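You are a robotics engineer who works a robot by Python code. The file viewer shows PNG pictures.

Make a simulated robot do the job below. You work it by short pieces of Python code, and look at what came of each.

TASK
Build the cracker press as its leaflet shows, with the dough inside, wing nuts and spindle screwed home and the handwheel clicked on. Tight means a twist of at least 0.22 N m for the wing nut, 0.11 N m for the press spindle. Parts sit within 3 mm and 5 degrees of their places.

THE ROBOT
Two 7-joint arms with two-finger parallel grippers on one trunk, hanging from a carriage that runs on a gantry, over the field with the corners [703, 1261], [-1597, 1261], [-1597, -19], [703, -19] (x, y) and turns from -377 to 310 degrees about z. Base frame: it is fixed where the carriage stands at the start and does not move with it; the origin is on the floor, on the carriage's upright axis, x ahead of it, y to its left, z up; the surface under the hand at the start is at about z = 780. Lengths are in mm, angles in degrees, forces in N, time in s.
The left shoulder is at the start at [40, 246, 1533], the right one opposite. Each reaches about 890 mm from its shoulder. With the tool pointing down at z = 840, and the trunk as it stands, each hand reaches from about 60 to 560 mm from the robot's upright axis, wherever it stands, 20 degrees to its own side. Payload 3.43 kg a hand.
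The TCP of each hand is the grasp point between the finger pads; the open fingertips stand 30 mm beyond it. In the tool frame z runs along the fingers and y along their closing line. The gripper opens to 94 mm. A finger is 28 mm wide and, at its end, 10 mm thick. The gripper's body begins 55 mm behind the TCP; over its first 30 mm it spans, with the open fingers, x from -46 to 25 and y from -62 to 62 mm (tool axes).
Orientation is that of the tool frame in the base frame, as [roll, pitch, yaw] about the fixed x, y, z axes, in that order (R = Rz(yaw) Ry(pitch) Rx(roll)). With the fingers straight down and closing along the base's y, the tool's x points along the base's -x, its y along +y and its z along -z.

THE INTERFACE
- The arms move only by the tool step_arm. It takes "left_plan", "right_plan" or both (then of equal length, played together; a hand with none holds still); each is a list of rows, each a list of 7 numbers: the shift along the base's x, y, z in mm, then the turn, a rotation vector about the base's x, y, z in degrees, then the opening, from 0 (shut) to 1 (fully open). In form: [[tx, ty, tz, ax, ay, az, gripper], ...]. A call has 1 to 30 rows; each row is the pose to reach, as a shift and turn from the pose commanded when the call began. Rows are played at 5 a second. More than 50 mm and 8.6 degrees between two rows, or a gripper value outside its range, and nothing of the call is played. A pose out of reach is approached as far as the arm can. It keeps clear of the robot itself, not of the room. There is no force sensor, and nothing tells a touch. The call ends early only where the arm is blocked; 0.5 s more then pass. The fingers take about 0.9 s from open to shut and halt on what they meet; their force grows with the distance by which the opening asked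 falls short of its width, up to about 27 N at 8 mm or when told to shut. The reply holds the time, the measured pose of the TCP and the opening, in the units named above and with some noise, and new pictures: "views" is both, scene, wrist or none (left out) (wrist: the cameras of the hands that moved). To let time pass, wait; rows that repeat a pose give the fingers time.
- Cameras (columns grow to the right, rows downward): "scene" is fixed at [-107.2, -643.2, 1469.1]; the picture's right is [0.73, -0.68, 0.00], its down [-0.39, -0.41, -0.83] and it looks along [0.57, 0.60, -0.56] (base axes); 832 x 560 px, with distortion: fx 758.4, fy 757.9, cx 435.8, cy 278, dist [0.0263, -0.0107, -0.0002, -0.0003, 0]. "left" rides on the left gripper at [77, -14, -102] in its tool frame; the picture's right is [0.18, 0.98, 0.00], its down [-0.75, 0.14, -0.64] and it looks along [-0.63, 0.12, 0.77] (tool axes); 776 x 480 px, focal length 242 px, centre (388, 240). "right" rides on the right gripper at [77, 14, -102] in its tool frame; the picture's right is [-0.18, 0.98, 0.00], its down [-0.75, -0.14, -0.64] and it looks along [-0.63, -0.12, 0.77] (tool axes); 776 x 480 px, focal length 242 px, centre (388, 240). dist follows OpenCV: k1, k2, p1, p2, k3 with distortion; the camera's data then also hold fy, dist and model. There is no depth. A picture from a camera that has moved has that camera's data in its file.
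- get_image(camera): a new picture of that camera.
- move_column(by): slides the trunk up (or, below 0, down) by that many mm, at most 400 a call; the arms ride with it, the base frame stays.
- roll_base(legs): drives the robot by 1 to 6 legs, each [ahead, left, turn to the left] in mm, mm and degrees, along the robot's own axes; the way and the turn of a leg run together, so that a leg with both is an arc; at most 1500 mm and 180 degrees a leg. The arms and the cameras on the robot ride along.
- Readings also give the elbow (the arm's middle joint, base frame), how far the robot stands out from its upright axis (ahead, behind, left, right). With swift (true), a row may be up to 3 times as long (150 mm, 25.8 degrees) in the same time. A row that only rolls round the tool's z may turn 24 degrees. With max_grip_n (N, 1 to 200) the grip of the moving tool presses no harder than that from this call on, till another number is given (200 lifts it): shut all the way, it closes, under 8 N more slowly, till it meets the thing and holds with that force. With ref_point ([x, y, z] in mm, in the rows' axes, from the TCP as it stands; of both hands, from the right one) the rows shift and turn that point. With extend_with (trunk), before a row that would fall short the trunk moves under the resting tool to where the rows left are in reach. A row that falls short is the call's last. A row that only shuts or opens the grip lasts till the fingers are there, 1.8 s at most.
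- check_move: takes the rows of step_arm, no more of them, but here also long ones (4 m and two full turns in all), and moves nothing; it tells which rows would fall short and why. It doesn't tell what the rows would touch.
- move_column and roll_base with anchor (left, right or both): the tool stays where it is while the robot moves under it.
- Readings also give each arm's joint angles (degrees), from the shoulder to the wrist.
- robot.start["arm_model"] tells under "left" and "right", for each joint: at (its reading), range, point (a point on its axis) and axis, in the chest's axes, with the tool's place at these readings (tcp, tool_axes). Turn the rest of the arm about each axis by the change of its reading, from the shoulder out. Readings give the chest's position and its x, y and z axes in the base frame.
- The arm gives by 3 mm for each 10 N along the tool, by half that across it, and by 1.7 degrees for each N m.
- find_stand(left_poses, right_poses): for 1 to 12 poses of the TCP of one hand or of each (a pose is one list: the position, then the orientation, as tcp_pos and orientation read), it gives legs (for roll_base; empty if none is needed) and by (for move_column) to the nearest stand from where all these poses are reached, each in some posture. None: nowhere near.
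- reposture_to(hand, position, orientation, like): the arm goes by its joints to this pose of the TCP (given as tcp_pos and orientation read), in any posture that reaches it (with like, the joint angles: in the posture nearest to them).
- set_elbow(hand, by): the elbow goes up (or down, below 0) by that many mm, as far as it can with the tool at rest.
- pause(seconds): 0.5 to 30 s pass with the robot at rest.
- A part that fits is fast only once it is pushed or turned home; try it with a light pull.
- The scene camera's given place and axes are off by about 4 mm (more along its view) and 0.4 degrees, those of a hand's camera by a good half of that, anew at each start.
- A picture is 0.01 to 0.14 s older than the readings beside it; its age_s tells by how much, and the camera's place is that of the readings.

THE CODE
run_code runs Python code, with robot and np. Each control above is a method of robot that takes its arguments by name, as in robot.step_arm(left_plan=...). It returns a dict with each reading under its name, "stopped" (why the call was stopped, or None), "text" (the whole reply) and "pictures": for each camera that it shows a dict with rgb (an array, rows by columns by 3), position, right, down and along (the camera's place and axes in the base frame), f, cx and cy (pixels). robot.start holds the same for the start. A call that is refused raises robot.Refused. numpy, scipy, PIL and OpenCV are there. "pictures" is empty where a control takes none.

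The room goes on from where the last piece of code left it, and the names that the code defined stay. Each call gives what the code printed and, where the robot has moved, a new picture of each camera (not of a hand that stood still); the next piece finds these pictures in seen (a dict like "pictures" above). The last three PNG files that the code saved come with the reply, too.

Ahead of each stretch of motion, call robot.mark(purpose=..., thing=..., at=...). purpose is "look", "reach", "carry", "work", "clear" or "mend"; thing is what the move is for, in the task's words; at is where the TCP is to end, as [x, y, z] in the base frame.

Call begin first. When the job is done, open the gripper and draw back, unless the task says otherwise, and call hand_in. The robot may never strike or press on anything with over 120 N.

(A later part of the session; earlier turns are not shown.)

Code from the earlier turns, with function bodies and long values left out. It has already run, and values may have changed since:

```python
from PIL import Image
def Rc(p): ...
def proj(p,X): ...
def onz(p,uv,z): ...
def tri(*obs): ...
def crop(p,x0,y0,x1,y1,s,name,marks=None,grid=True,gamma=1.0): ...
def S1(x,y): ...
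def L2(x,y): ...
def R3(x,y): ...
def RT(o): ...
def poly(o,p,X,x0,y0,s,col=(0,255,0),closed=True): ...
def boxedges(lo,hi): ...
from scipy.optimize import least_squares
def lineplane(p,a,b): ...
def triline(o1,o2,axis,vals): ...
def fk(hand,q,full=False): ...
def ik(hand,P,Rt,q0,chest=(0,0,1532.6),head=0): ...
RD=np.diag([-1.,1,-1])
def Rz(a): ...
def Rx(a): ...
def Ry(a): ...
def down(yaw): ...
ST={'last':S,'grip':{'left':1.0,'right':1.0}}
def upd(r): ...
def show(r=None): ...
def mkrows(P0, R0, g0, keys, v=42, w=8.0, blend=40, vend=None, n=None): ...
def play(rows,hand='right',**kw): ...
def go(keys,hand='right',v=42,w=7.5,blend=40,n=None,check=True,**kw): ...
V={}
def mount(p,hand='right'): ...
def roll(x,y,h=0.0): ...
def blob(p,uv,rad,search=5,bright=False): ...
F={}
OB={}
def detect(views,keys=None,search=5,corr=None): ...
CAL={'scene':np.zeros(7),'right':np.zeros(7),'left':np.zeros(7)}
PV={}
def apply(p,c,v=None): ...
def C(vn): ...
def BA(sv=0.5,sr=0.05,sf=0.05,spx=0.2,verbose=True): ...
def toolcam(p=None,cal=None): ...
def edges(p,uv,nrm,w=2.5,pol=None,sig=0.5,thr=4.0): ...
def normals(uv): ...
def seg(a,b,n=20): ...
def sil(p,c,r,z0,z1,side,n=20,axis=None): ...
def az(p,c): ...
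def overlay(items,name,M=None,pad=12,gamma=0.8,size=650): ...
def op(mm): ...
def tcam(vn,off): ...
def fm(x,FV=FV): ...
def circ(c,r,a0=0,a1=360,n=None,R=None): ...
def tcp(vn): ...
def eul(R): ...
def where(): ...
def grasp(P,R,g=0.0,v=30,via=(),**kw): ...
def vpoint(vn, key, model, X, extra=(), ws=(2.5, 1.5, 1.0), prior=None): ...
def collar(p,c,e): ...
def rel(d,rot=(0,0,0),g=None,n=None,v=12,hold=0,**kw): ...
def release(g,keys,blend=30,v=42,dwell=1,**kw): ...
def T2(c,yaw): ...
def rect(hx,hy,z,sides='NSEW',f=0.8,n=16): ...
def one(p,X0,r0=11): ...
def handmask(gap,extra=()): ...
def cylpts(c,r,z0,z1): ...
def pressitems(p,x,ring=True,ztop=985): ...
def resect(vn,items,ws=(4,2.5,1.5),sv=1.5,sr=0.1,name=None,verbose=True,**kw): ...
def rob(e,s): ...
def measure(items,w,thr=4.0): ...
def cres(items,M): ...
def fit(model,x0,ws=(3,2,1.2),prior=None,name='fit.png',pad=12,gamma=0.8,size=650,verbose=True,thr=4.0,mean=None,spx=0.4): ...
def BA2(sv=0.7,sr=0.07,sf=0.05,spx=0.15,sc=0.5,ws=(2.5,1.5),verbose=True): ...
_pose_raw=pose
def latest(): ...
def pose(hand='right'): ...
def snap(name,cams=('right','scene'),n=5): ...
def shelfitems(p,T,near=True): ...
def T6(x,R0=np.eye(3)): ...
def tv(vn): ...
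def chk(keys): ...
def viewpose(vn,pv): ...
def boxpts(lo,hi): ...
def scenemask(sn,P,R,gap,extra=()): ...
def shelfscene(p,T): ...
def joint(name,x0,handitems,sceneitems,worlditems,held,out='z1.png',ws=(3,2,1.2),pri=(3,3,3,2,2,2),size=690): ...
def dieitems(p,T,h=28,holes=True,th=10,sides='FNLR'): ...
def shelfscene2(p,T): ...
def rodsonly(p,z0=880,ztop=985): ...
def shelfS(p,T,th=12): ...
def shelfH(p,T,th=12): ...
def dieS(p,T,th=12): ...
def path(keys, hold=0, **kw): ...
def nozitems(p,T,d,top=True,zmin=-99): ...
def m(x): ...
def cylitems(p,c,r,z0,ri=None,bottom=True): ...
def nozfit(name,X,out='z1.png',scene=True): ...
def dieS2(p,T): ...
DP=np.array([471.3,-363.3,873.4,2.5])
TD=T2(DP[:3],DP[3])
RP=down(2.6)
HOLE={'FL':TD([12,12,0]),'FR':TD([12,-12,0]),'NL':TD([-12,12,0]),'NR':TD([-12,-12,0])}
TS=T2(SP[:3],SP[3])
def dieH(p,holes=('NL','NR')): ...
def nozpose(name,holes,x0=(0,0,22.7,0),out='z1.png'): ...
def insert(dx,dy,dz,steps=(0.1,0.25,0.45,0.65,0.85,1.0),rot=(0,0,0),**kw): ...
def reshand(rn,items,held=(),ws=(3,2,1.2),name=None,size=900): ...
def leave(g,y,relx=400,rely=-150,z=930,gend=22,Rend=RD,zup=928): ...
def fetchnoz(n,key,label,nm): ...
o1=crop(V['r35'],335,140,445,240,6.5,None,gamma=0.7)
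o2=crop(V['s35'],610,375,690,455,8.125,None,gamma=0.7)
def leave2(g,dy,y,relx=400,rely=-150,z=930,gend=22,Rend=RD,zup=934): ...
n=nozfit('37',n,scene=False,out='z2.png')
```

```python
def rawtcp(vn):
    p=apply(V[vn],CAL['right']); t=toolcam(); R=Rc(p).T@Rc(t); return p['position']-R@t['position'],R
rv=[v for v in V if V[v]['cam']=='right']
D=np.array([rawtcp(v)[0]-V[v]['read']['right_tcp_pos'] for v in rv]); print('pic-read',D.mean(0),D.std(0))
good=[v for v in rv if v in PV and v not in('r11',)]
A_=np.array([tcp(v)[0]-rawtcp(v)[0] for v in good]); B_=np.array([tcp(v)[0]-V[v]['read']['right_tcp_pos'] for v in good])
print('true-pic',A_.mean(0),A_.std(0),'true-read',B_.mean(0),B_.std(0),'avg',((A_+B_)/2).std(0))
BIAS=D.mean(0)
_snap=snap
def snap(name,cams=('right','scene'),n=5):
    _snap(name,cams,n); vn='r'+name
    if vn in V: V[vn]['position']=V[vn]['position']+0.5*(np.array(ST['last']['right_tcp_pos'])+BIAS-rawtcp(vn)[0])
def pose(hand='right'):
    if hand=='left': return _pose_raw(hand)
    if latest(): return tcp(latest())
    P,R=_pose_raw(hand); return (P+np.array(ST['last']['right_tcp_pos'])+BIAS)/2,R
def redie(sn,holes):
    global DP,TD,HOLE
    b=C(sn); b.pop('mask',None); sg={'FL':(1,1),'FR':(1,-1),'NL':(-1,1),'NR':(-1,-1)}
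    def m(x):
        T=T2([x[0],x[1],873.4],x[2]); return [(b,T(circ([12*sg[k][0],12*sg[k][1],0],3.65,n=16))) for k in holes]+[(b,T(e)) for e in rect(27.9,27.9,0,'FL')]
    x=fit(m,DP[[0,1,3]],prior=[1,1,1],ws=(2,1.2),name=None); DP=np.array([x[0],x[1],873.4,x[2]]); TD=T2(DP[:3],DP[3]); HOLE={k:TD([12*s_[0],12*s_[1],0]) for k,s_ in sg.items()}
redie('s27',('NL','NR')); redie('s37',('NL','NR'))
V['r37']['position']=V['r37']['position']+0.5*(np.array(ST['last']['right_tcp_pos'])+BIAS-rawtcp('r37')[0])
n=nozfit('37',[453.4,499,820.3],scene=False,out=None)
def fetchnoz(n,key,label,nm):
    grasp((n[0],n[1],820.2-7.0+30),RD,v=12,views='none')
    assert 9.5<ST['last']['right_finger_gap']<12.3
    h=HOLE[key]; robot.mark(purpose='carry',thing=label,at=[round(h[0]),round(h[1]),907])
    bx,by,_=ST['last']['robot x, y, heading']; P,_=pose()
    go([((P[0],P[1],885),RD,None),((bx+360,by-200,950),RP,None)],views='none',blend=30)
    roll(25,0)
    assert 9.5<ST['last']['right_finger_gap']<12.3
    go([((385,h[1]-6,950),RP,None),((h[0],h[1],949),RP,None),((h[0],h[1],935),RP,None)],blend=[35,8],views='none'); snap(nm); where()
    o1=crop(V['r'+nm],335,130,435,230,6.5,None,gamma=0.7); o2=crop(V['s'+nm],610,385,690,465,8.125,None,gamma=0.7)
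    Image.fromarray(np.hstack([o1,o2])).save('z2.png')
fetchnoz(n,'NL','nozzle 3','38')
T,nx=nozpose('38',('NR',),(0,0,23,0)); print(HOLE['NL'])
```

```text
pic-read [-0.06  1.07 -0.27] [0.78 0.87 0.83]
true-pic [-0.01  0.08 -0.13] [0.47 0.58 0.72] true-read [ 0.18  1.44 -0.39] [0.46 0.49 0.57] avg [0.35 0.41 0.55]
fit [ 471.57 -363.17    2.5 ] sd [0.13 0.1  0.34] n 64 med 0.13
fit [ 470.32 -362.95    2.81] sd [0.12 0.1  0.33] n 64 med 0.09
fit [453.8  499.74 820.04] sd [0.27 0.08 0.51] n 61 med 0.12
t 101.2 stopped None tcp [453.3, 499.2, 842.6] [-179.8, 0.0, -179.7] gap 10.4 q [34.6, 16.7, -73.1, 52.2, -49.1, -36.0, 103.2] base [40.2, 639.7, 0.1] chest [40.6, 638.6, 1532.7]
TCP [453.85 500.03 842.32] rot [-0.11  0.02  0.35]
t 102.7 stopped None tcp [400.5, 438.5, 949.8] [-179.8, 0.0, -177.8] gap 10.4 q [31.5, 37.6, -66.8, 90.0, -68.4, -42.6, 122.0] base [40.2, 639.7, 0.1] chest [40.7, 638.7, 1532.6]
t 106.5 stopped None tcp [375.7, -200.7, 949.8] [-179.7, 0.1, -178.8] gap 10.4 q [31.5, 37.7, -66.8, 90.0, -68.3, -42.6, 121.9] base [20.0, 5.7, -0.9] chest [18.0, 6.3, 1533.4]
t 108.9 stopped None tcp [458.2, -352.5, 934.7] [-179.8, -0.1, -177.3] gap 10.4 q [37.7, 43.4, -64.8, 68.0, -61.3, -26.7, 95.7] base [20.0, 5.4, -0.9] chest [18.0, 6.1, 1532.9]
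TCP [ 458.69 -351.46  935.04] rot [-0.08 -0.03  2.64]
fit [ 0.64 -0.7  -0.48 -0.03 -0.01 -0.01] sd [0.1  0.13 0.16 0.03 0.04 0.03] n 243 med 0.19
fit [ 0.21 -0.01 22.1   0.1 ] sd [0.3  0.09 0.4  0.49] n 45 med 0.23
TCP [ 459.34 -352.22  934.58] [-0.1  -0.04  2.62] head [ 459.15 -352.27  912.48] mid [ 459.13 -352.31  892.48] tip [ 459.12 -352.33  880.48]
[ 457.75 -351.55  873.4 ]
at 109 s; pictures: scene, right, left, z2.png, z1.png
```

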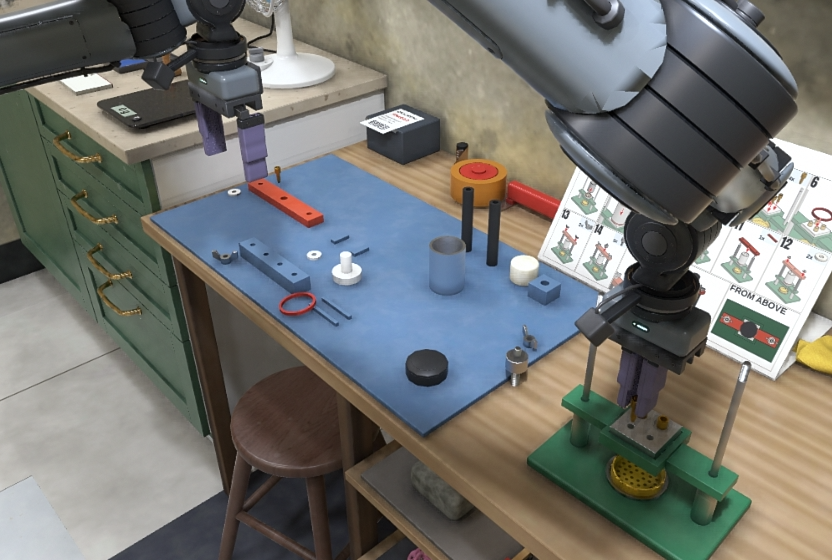

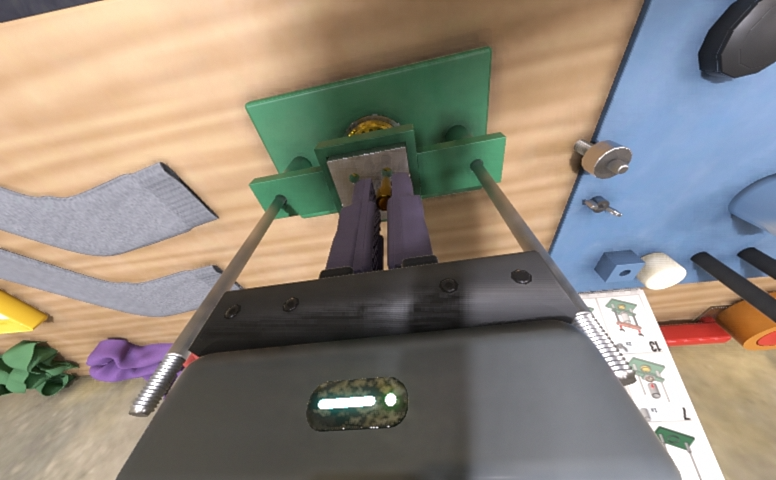

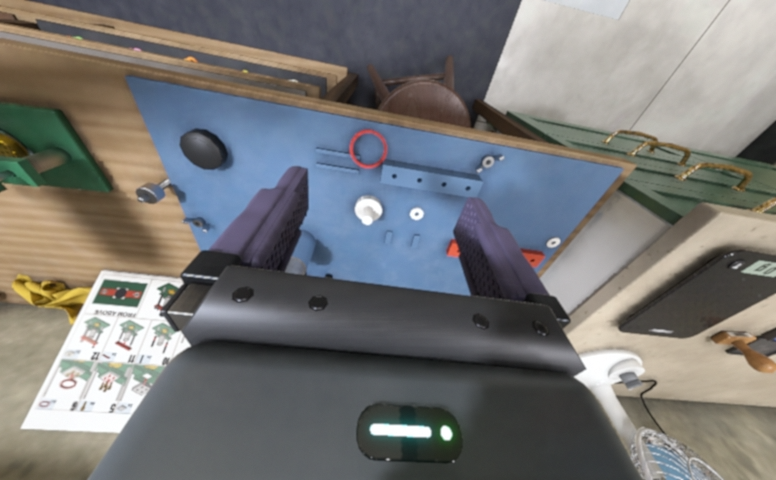

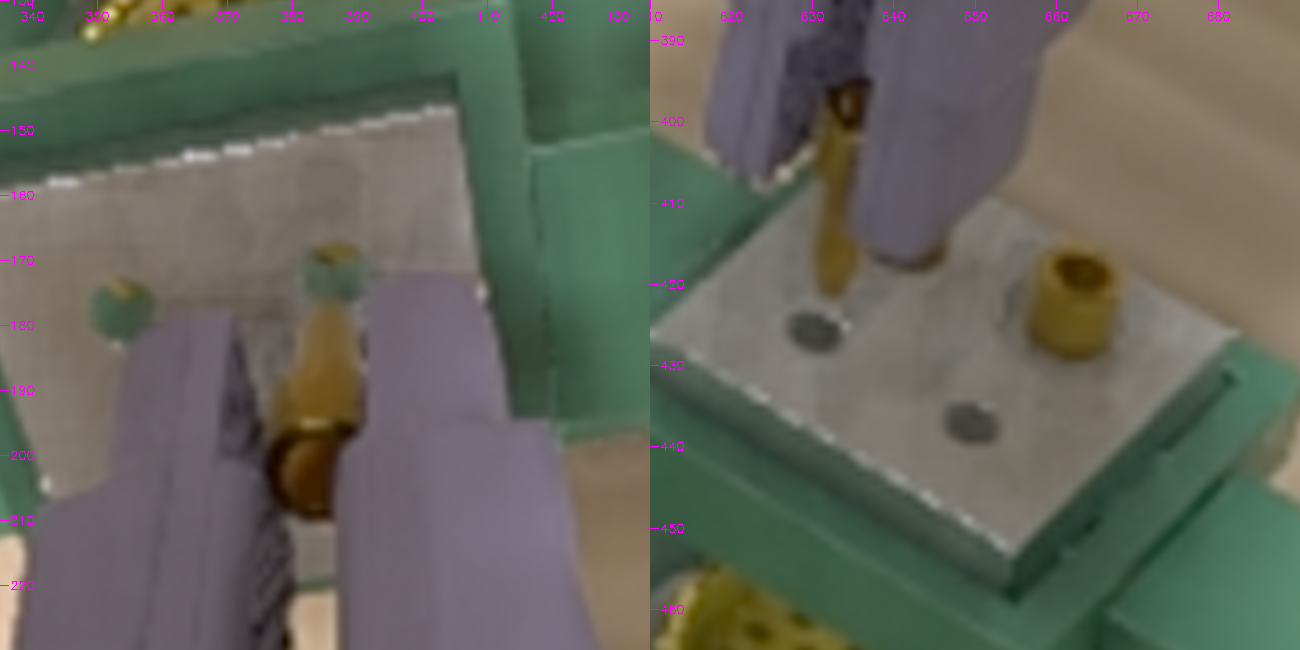

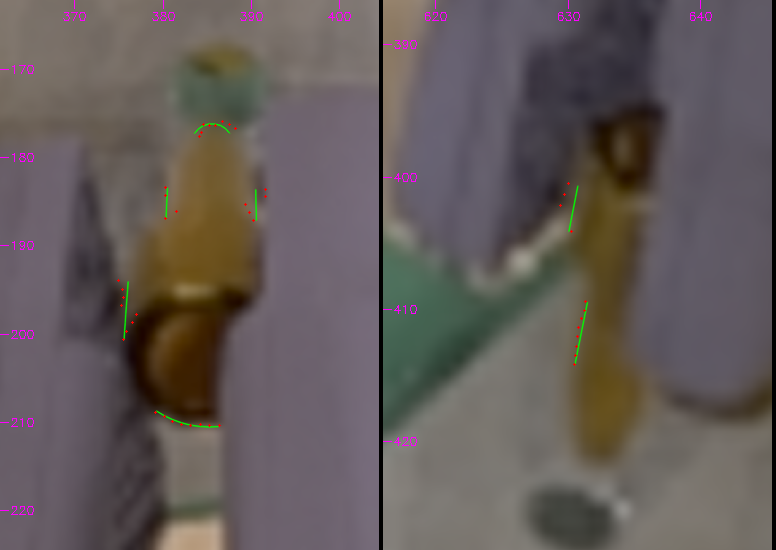

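```python
insert(-1.3,0.7,-28.9,steps=(0.08,0.22,0.42,0.65,0.85,1.0)); snap('39')
P,R=reshand('r39',lambda p:rodsonly(p)+shelfH(p,TS,11.2)+dieH(p,()),[cylpts([0,0],7,22,55)])
o1=crop(V['r39'],335,140,445,240,6.5,None,gamma=0.7); o2=crop(V['s39'],600,385,680,465,8.125,None,gamma=0.7)
Image.fromarray(np.hstack([o1,o2])).save('z1.png')
```

```text
t 110.4 stopped None tcp [457.2, -352.1, 904.6] [-179.8, -0.1, -177.3] gap 10.4 q [36.7, 40.4, -66.0, 62.1, -57.1, -25.7, 91.7] base [20.0, 5.4, -0.9] chest [18.0, 6.1, 1532.9]
TCP [ 457.55 -350.69  904.56] rot [-0.13  0.03  2.8 ]
fit [ 0.01 -0.29  0.85  0.03 -0.05 -0.13] sd [0.08 0.12 0.13 0.03 0.04 0.03] n 194 med 0.18
TCP [ 457.62 -351.1   905.47] [-0.11 -0.02  2.67]
at 110 s; pictures: scene, right, z1.png
```

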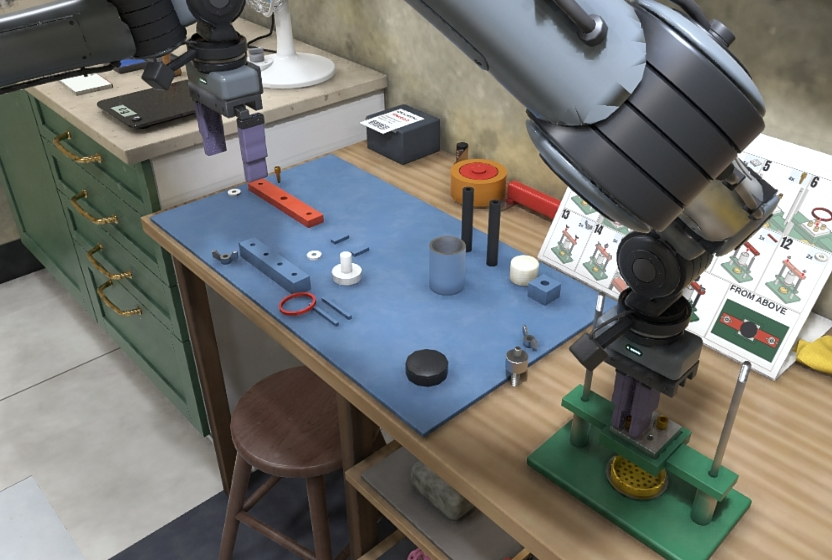

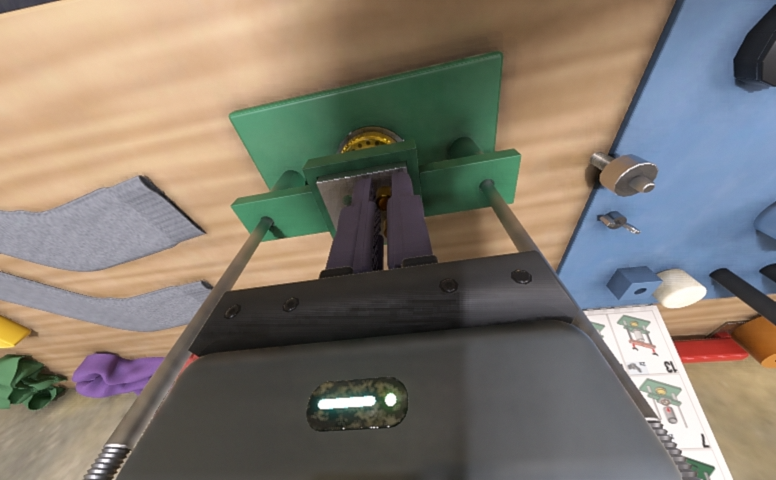

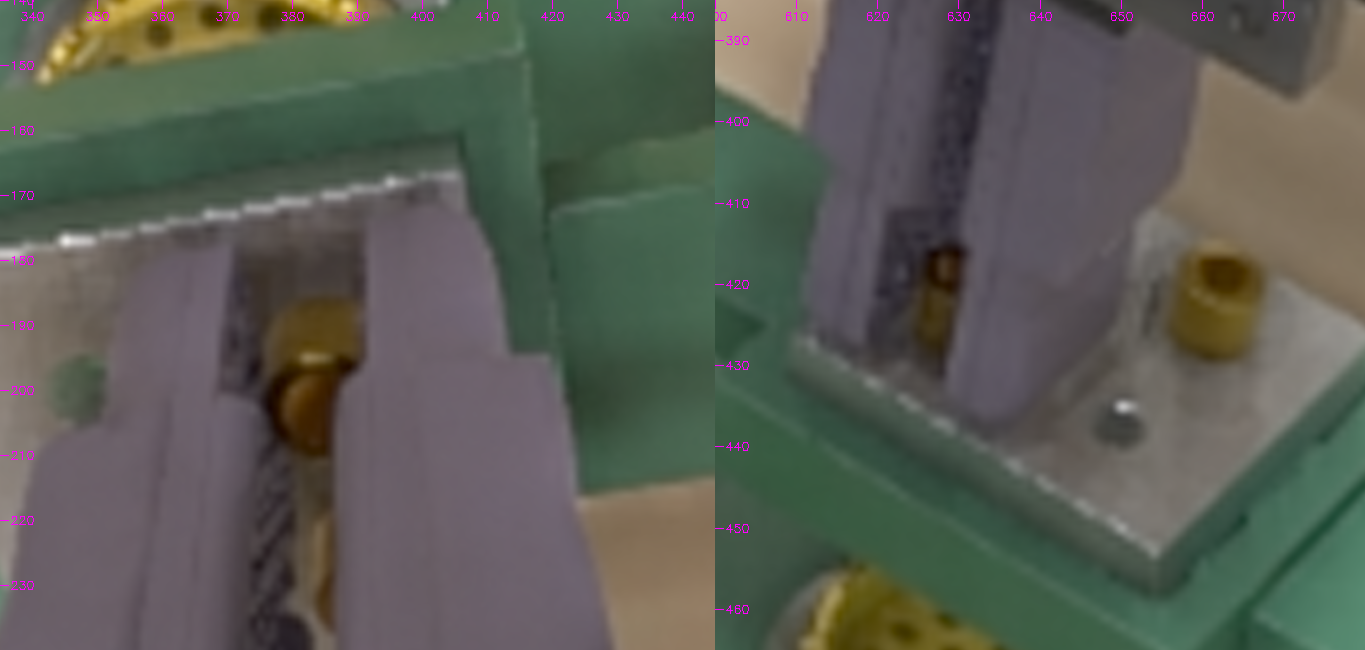

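```python
robot.mark(purpose='clear',thing='nozzle 3',at=[385,-356,934])
leave(20,-357,relx=420,rely=-130)
robot.mark(purpose='reach',thing='nozzle 4',at=[588,554,843])
roll(165,680); snap('40'); where()
n=nozfit('40',[588,554,820.3],scene=False)
go([((n[0],n[1],862),RD,op(22))],views='none'); snap('41'); where()
n=nozfit('41',n,scene=False,out='z2.png')
crop(V['s41'],600,385,700,465,8,'z1.png'); redie('s41',('NR',))
```

```text
t 113.6 stopped None tcp [439.7, -127.2, 929.4] [-179.7, 0.0, 180.0] gap 21.4 q [37.1, 21.3, -67.1, 69.1, -66.3, -43.2, 117.1] base [20.0, 5.4, -0.9] chest [18.0, 6.1, 1533.6]
TCP [ 439.79 -125.97  929.18] rot [ 0.01 -0.03 -0.02]
t 117.6 stopped None tcp [580.1, 552.8, 928.7] [180.0, 0.0, -178.6] gap 21.4 q [37.1, 21.3, -67.1, 69.2, -66.3, -43.2, 117.1] base [153.7, 676.6, 0.3] chest [156.1, 674.5, 1533.7]
TCP [579.4  553.91 927.83] rot [-0.03 -0.02  1.42]
fit [587.04 554.7  820.14] sd [0.25 0.09 0.58] n 57 med 0.27
t 119.0 stopped None tcp [588.3, 552.2, 861.0] [-179.9, -0.2, 179.8] gap 21.4 q [36.3, 14.9, -70.4, 51.8, -52.9, -38.0, 105.0] base [153.8, 676.9, 0.3] chest [156.2, 674.7, 1533.7]
TCP [588.36 553.62 862.1 ] rot [-0.07  0.12 -0.08]
fit [588.11 553.43 819.84] sd [0.27 0.09 0.52] n 53 med 0.20
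fit [ 470.03 -362.95    2.65] sd [0.16 0.11 0.37] n 47 med 0.09
at 119 s; pictures: scene, right, left, z2.png, z1.png
```

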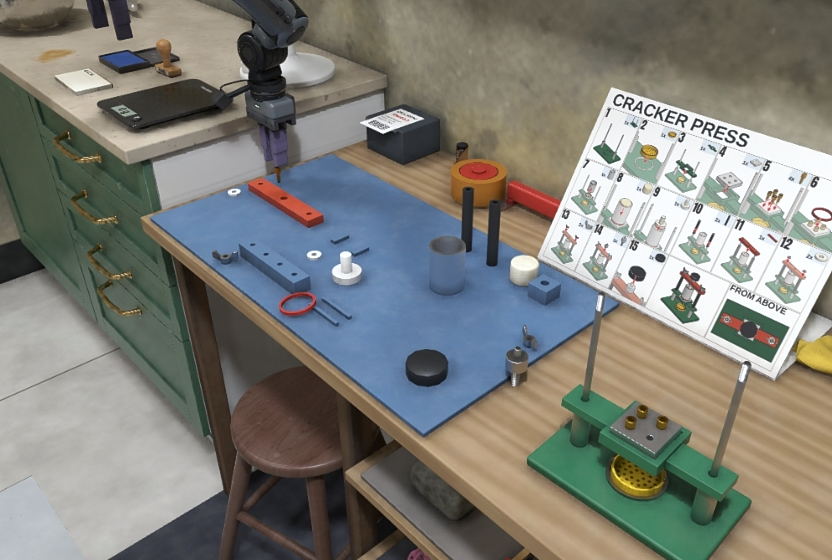

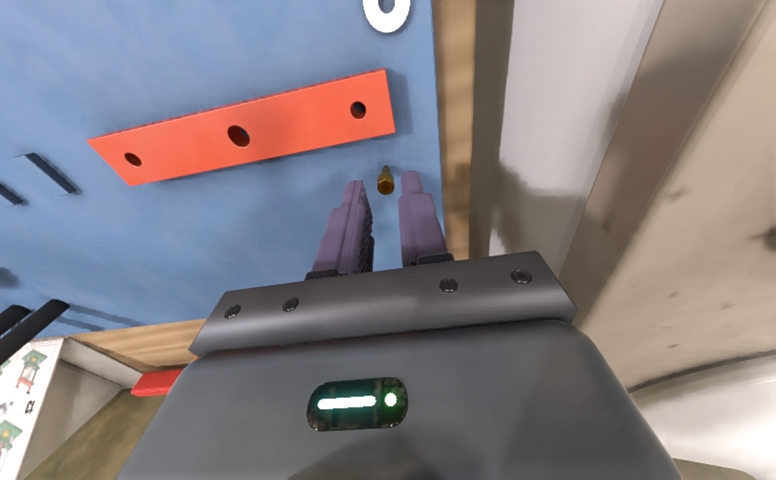

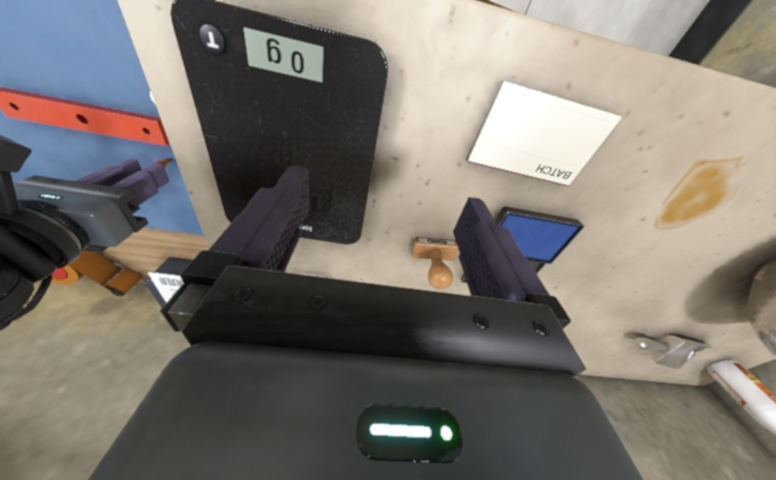

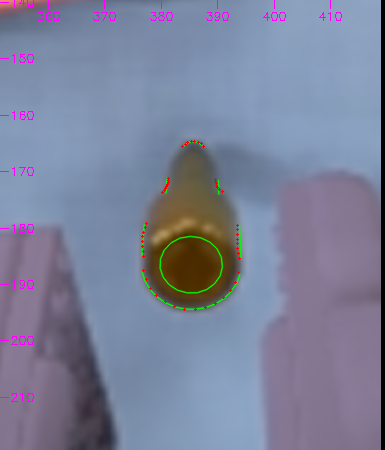

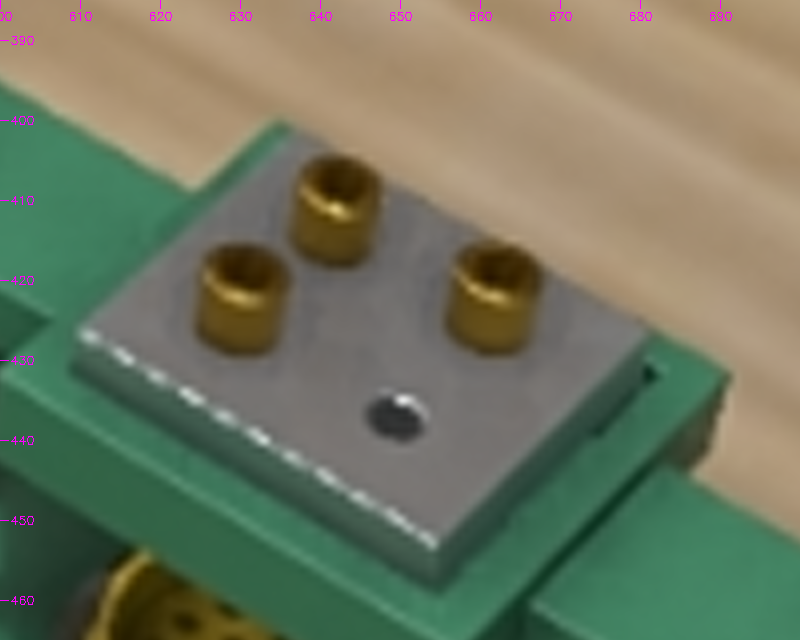

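```python
fetchnoz(n,'NR','nozzle 4','42')
T,nx=nozpose('42',(),(0,0,23,0)); print(HOLE['NR'])
```

```text
t 120.6 stopped None tcp [586.8, 551.9, 844.3] [179.9, 0.2, 179.9] gap 10.0 q [35.7, 13.2, -71.4, 47.3, -49.0, -35.8, 101.6] base [153.8, 676.9, 0.3] chest [156.2, 674.7, 1533.7]
TCP [586.88 552.72 843.7 ] rot [ 0.33 -0.19 -0.09]
t 122.4 stopped None tcp [514.1, 476.4, 951.0] [-179.6, 0.1, -177.2] gap 10.0 q [30.1, 37.8, -65.3, 90.7, -69.0, -43.8, 121.6] base [153.8, 676.9, 0.3] chest [156.2, 674.8, 1533.5]
t 126.4 stopped None tcp [390.5, -199.9, 950.0] [-179.6, 0.1, -176.7] gap 10.0 q [30.1, 37.7, -65.3, 90.7, -69.0, -43.8, 121.6] base [31.9, -6.9, 1.1] chest [31.4, -5.3, 1533.8]
t 128.5 stopped None tcp [458.6, -377.8, 936.5] [-179.9, -0.1, -177.5] gap 10.0 q [33.6, 48.2, -62.1, 72.3, -60.5, -26.2, 96.3] base [31.8, -7.1, 1.1] chest [31.3, -5.6, 1533.9]
TCP [ 457.83 -376.76  935.78] rot [0.04 0.19 2.55]
fit [ 0.68 -0.09  0.02 -0.02  0.02 -0.06] sd [0.11 0.15 0.15 0.04 0.04 0.03] n 230 med 0.21
fit [-1.5  -0.04 23.38 -0.75] sd [0.3  0.08 0.4  0.46] n 45 med 0.15
TCP [ 458.46 -376.96  935.77] [0.03 0.21 2.49] head [ 459.88 -376.93  912.39] mid [ 460.06 -376.91  892.39] tip [ 460.18 -376.9   880.39]
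[ 458.6  -375.49  873.4 ]
at 128 s; pictures: scene, right, left, z2.png, z1.png
```

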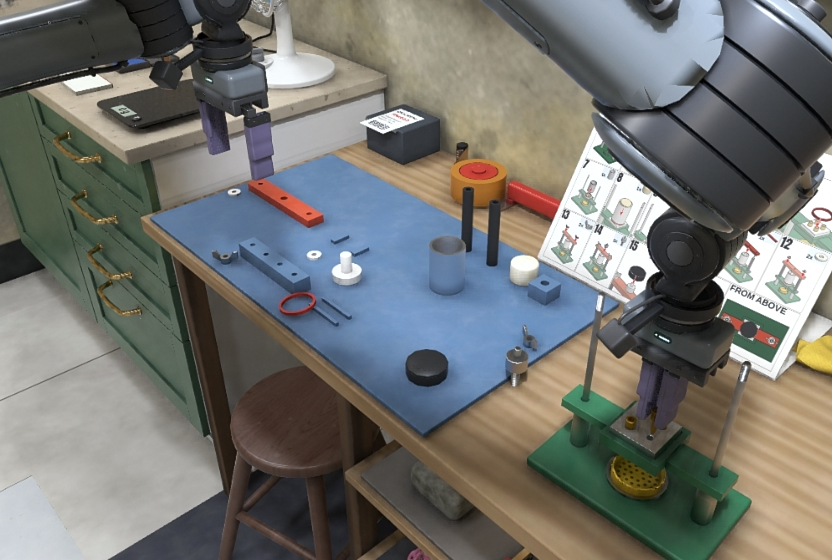

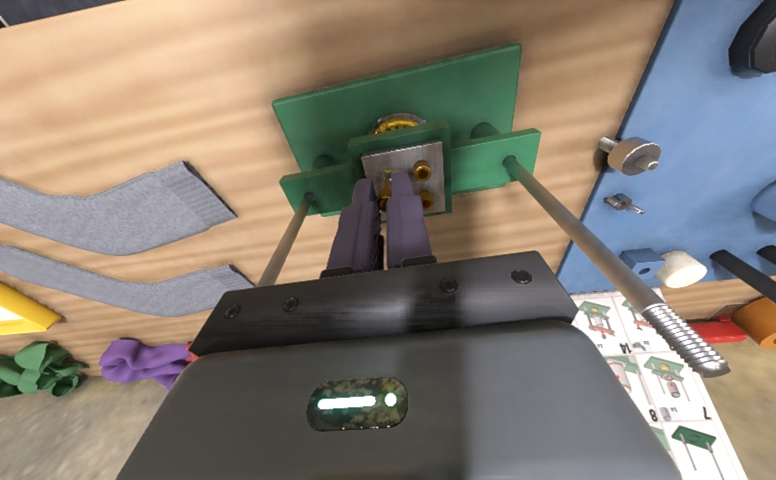

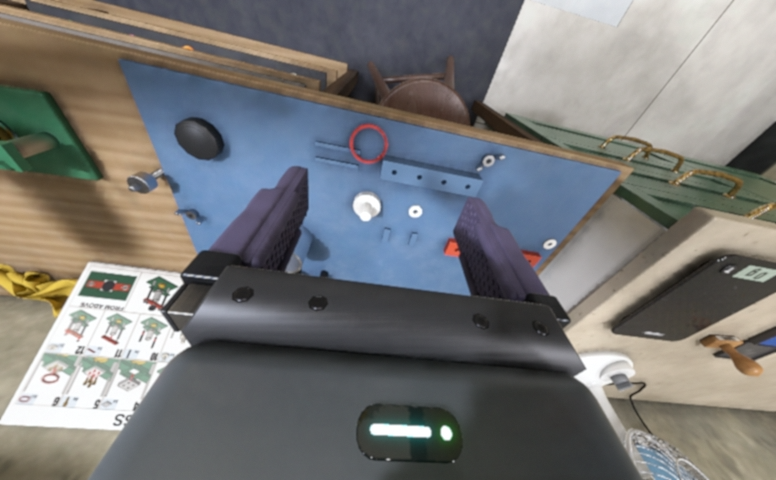

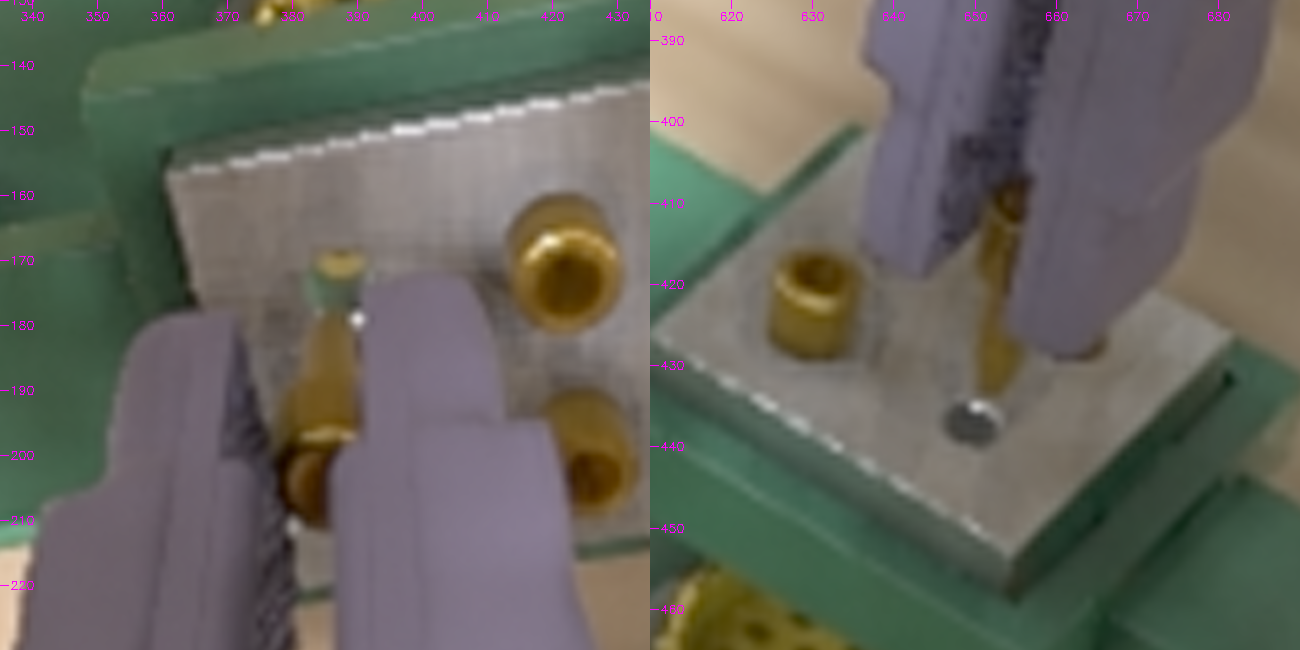

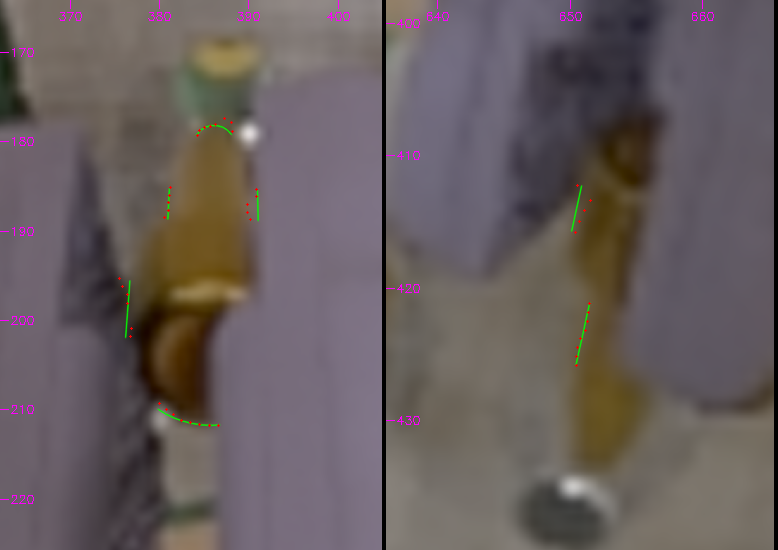

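```python
insert(-1.25,1.0,-29.0,steps=(0.08,0.22,0.42,0.65,0.85,1.0)); snap('43')
P,R=reshand('r43',lambda p:rodsonly(p)+shelfH(p,TS,11.2)+dieH(p,()),[cylpts([0,0],7,22,55)])
o1=crop(V['r43'],335,140,445,240,6.5,None,gamma=0.7); o2=crop(V['s43'],600,385,680,465,8.125,None,gamma=0.7)
Image.fromarray(np.hstack([o1,o2])).save('z1.png')
a=C('r33'); b=C('s41'); b.pop('mask',None); c=C('r32')
X,e=tri((a,(506.5,179)),(b,np.array(S1(918,842)))); print(X,e)
def gitems(p,c,R,ro,ri,th):
    c=np.array(c); A=az(p,c); lo=c-R@[0,0,th]
    return [(p,circ(c,ro,A+95,A+265,20,R)),(p,circ(c,ri,A-80,A+80,20,R)),(p,circ(lo,ro,A-70,A+70,16,R)),(p,circ(lo,ri,A+115,A+245,16,R))]
gk=fit(lambda x:sum([gitems(p,x[:3],Rx(x[3])@Ry(x[4]),x[5],x[6],x[7]) for p in (a,b,c)],[]),[*X,0,-3,28,24,3],ws=(2.5,1.5,1),name='z2.png',size=450)
```

```text
t 130.0 stopped None tcp [457.9, -375.2, 907.5] [-179.8, -0.3, -177.6] gap 10.0 q [32.8, 45.1, -63.3, 66.5, -56.5, -25.6, 92.6] base [31.8, -7.1, 1.1] chest [31.3, -5.7, 1533.9]
TCP [ 458.15 -374.85  907.66] rot [-0.07  0.16  2.49]
fit [-0.06 -0.27 -0.58 -0.    0.02 -0.04] sd [0.1  0.14 0.12 0.04 0.04 0.03] n 213 med 0.20
TCP [ 458.04 -375.17  907.06] [-0.07  0.18  2.45]
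[377.64 183.57 793.11] [array([-0.1,  0.8]), array([-0.3,  0.3])]
fit [378.76 182.88 793.67  -6.85  -4.66  28.58  24.67   2.39] sd [0.16 0.14 0.31 0.31 0.37 0.13 0.1  0.3 ] n 177 med 0.24
at 130 s; pictures: scene, right, z1.png, z2.png
```

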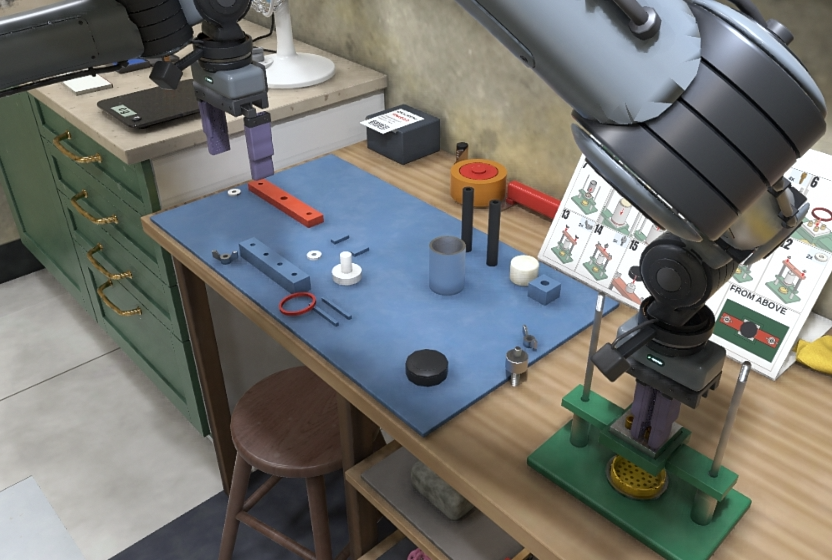

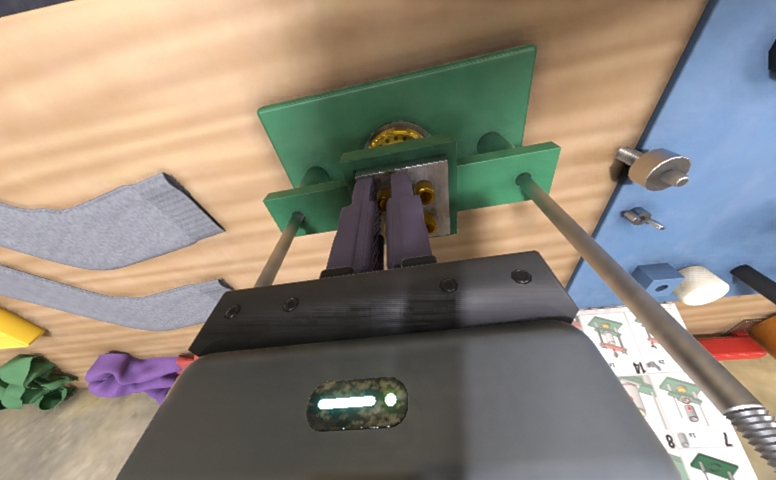

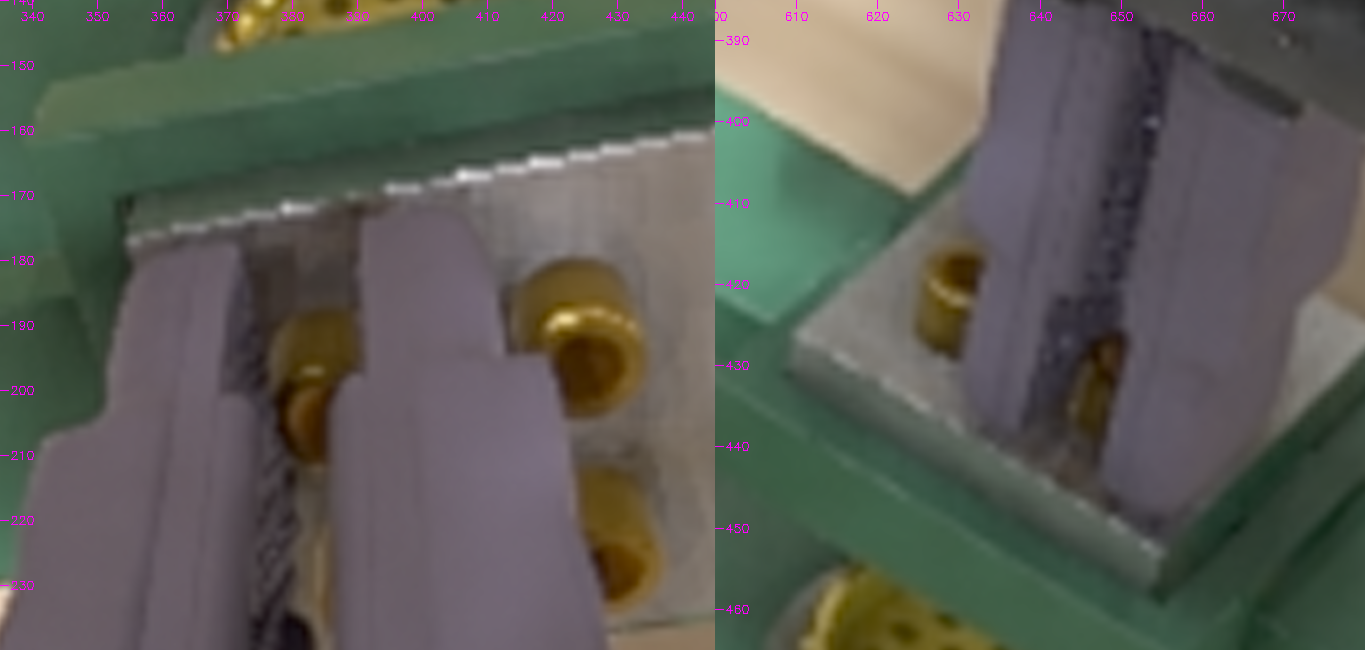

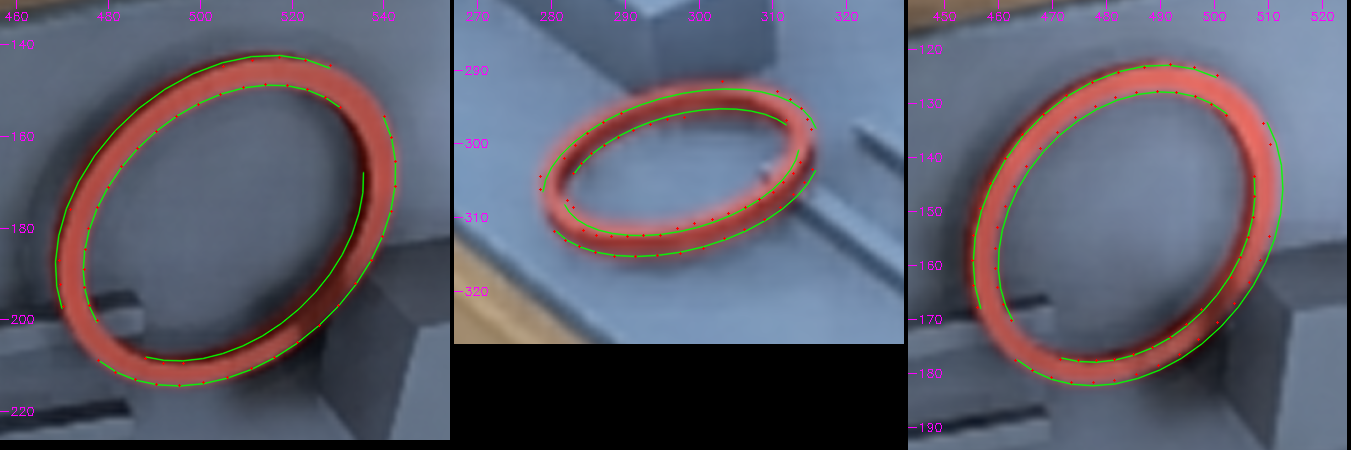

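```python
robot.mark(purpose='clear',thing='nozzle 4',at=[385,-374,934])
leave2(13.8,-0.6,-375,relx=400,rely=-150,gend=60,Rend=down(-35),z=925)
robot.mark(purpose='reach',thing='red sealing ring',at=[379,183,819])
roll(-25,335); snap('44'); where()
detect(['r44'],keys=['rack1','rack2','rack3','rack4','w1','nut1'],search=5)
crop(V['r44'],300,60,500,220,6.5,'z1.png')
```

```text
t 133.5 stopped None tcp [429.9, -158.0, 924.3] [179.9, 0.0, 144.8] gap 59.6 q [28.8, 26.3, -58.4, 76.0, -66.4, -48.0, 149.1] base [31.8, -7.1, 1.1] chest [31.3, -5.5, 1534.1]
t 136.0 stopped None tcp [375.1, 180.4, 923.2] [179.9, 0.1, 144.0] gap 59.6 q [28.7, 26.4, -58.4, 76.1, -66.3, -48.0, 149.0] base [-17.2, 335.9, -0.2] chest [-20.7, 339.5, 1533.7]
TCP [374.87 180.76 923.91] rot [  0.09  -0.12 -36.09]
at 136 s; pictures: scene, right, left, det.png, z1.png
```

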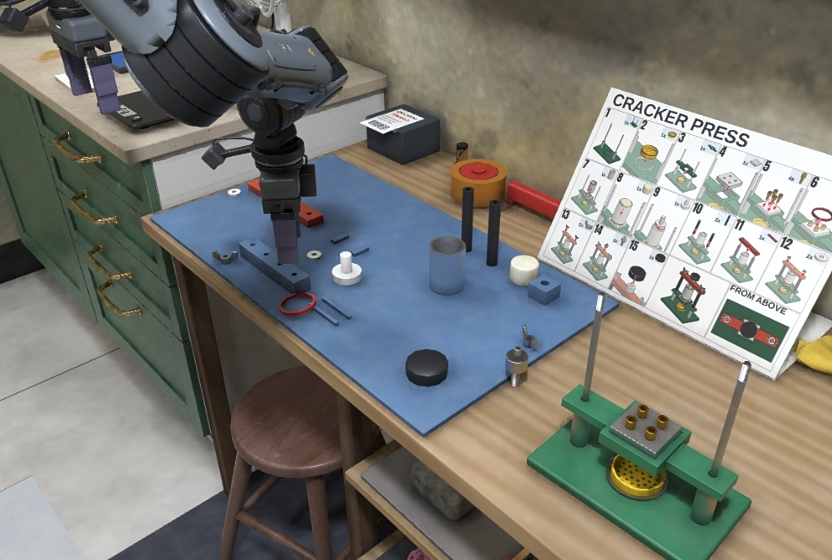

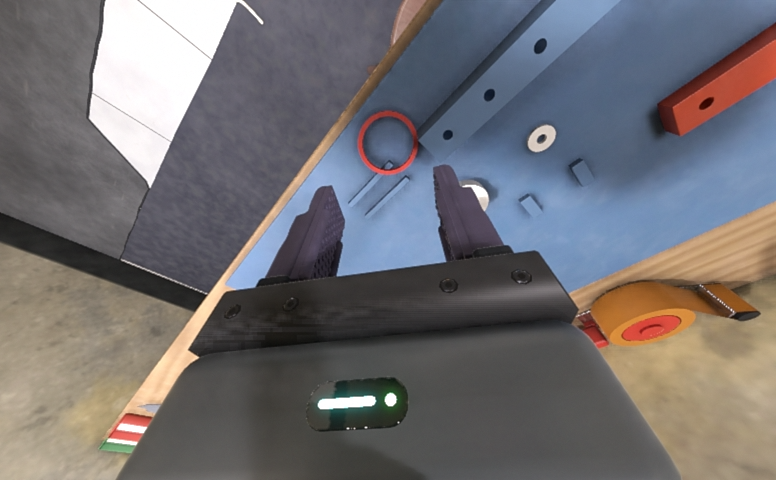

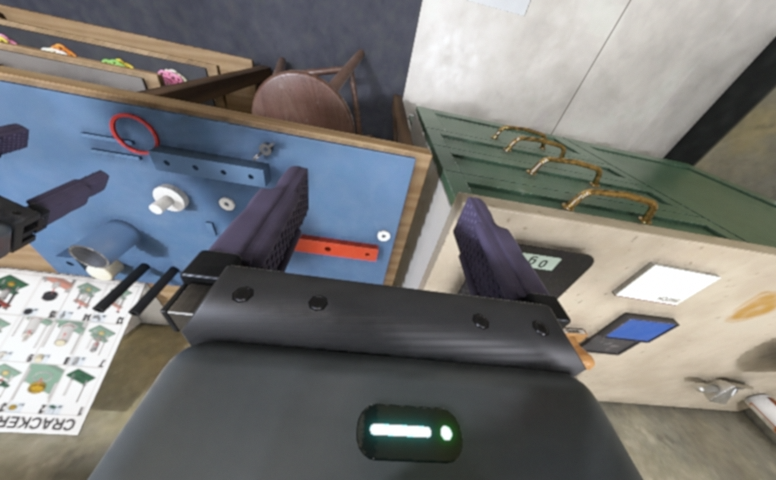

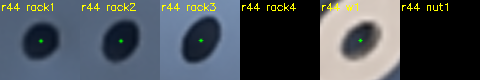

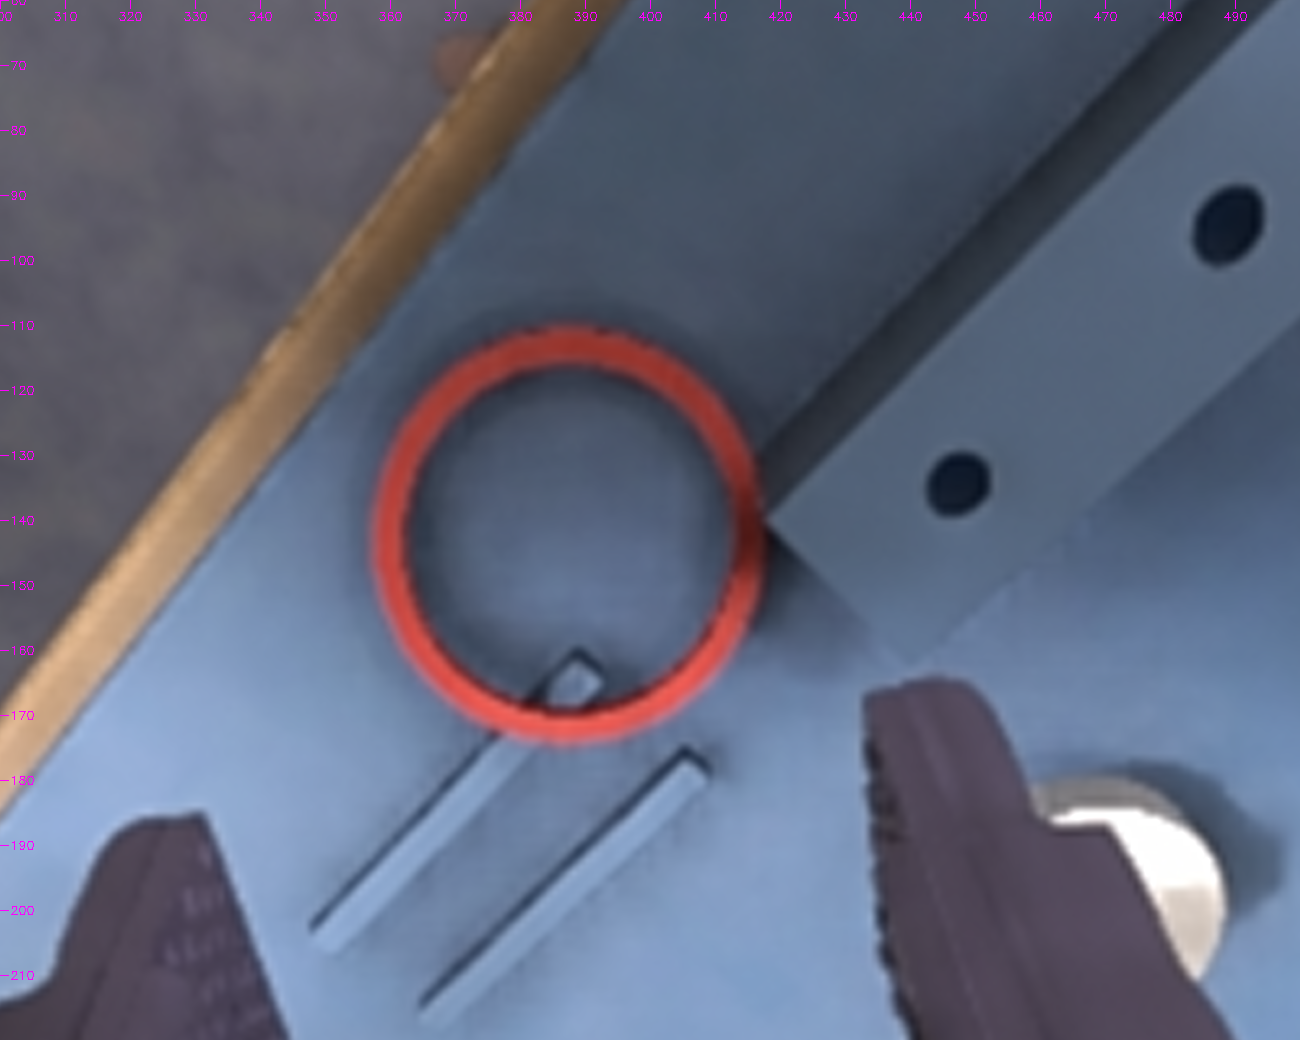

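```python
def respts(vn,keys):
    X=np.array([F[k]['X'] for k in keys]); U=np.array([OB[(vn,k)] for k in keys])
    s=least_squares(lambda x:np.r_[(proj(apply(V[vn],CAL['right'],x),X)-U).ravel()/0.15,x/np.array([.5]*3+[.06]*3)],np.zeros(6)); PV[vn]=s.x; print(vn,s.x,np.abs(s.fun[:-6]).max()*.15)
respts('r44',['rack1','rack2','rack3','w1'])
detect(['r33','r32'],keys=['rack1','rack2','rack3','rack4','w1'],search=4)
respts('r33',[k for k in ['rack1','rack2','rack3','rack4','w1'] if ('r33',k) in OB]); respts('r32',[k for k in ['rack1','rack2','rack3','rack4','w1'] if ('r32',k) in OB])
a=C('r33'); c=C('r32'); d=C('r44'); b=C('s41'); b.pop('mask',None)
gk=fit(lambda x:sum([gitems(p,x[:3],Rx(x[3])@Ry(x[4]),x[5],x[6],x[7]) for p in (a,b,d)],[]),[378.8,183,794.3,-6.8,-4.6,28.3,24.4,3.5],ws=(2,1.5,1),name='z2.png',size=450)
Q=lambda x,y:(300+x/6.5,60+y/6.5)
print('rack top corners',onz(d,Q(768,521),814.4),onz(d,Q(903,668),814.4))
for z in (793,):
    print('strip1 end',onz(d,Q(577,659),z),onz(d,Q(602,685),z),'strip2 end',onz(d,Q(686,757),z),onz(d,Q(710,783),z))
print(tri((d,np.array(Q(311,934))),(b,np.array(S1(1126,955)))))
print('mat edge',onz(d,Q(330,380),788.3),onz(d,Q(100,690),788.3))
```

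```text
r44 [-0.12 -0.05 -0.02 -0.01  0.01 -0.01] 0.0512268159092173
r33 [ 0.38  0.39 -0.38  0.01 -0.02 -0.03] 0.10956363612729092
r32 [ 0.2   0.67 -0.28  0.   -0.    0.  ] 0.11517133768188614
fit [380.12 183.93 791.89  -6.67  -4.61  28.84  24.84   0.63] sd [0.11 0.08 0.22 0.28 0.32 0.1  0.09 0.27] n 163 med 0.21
rack top corners [389.21 206.   814.4 ] [417.91 205.44 814.4 ]
strip1 end [389.7  168.91 793.  ] [395.37 168.54 793.  ] strip2 end [413.51 169.09 793.  ] [419.59 168.6  793.  ]
(array([389.13, 102.41, 794.12]), [array([-0.1, -0.1]), array([ 0.1, -0. ])])
mat edge [338.24 173.14 788.3 ] [339.25 112.24 788.3 ]
at 136 s; pictures: det.png, z2.png
```

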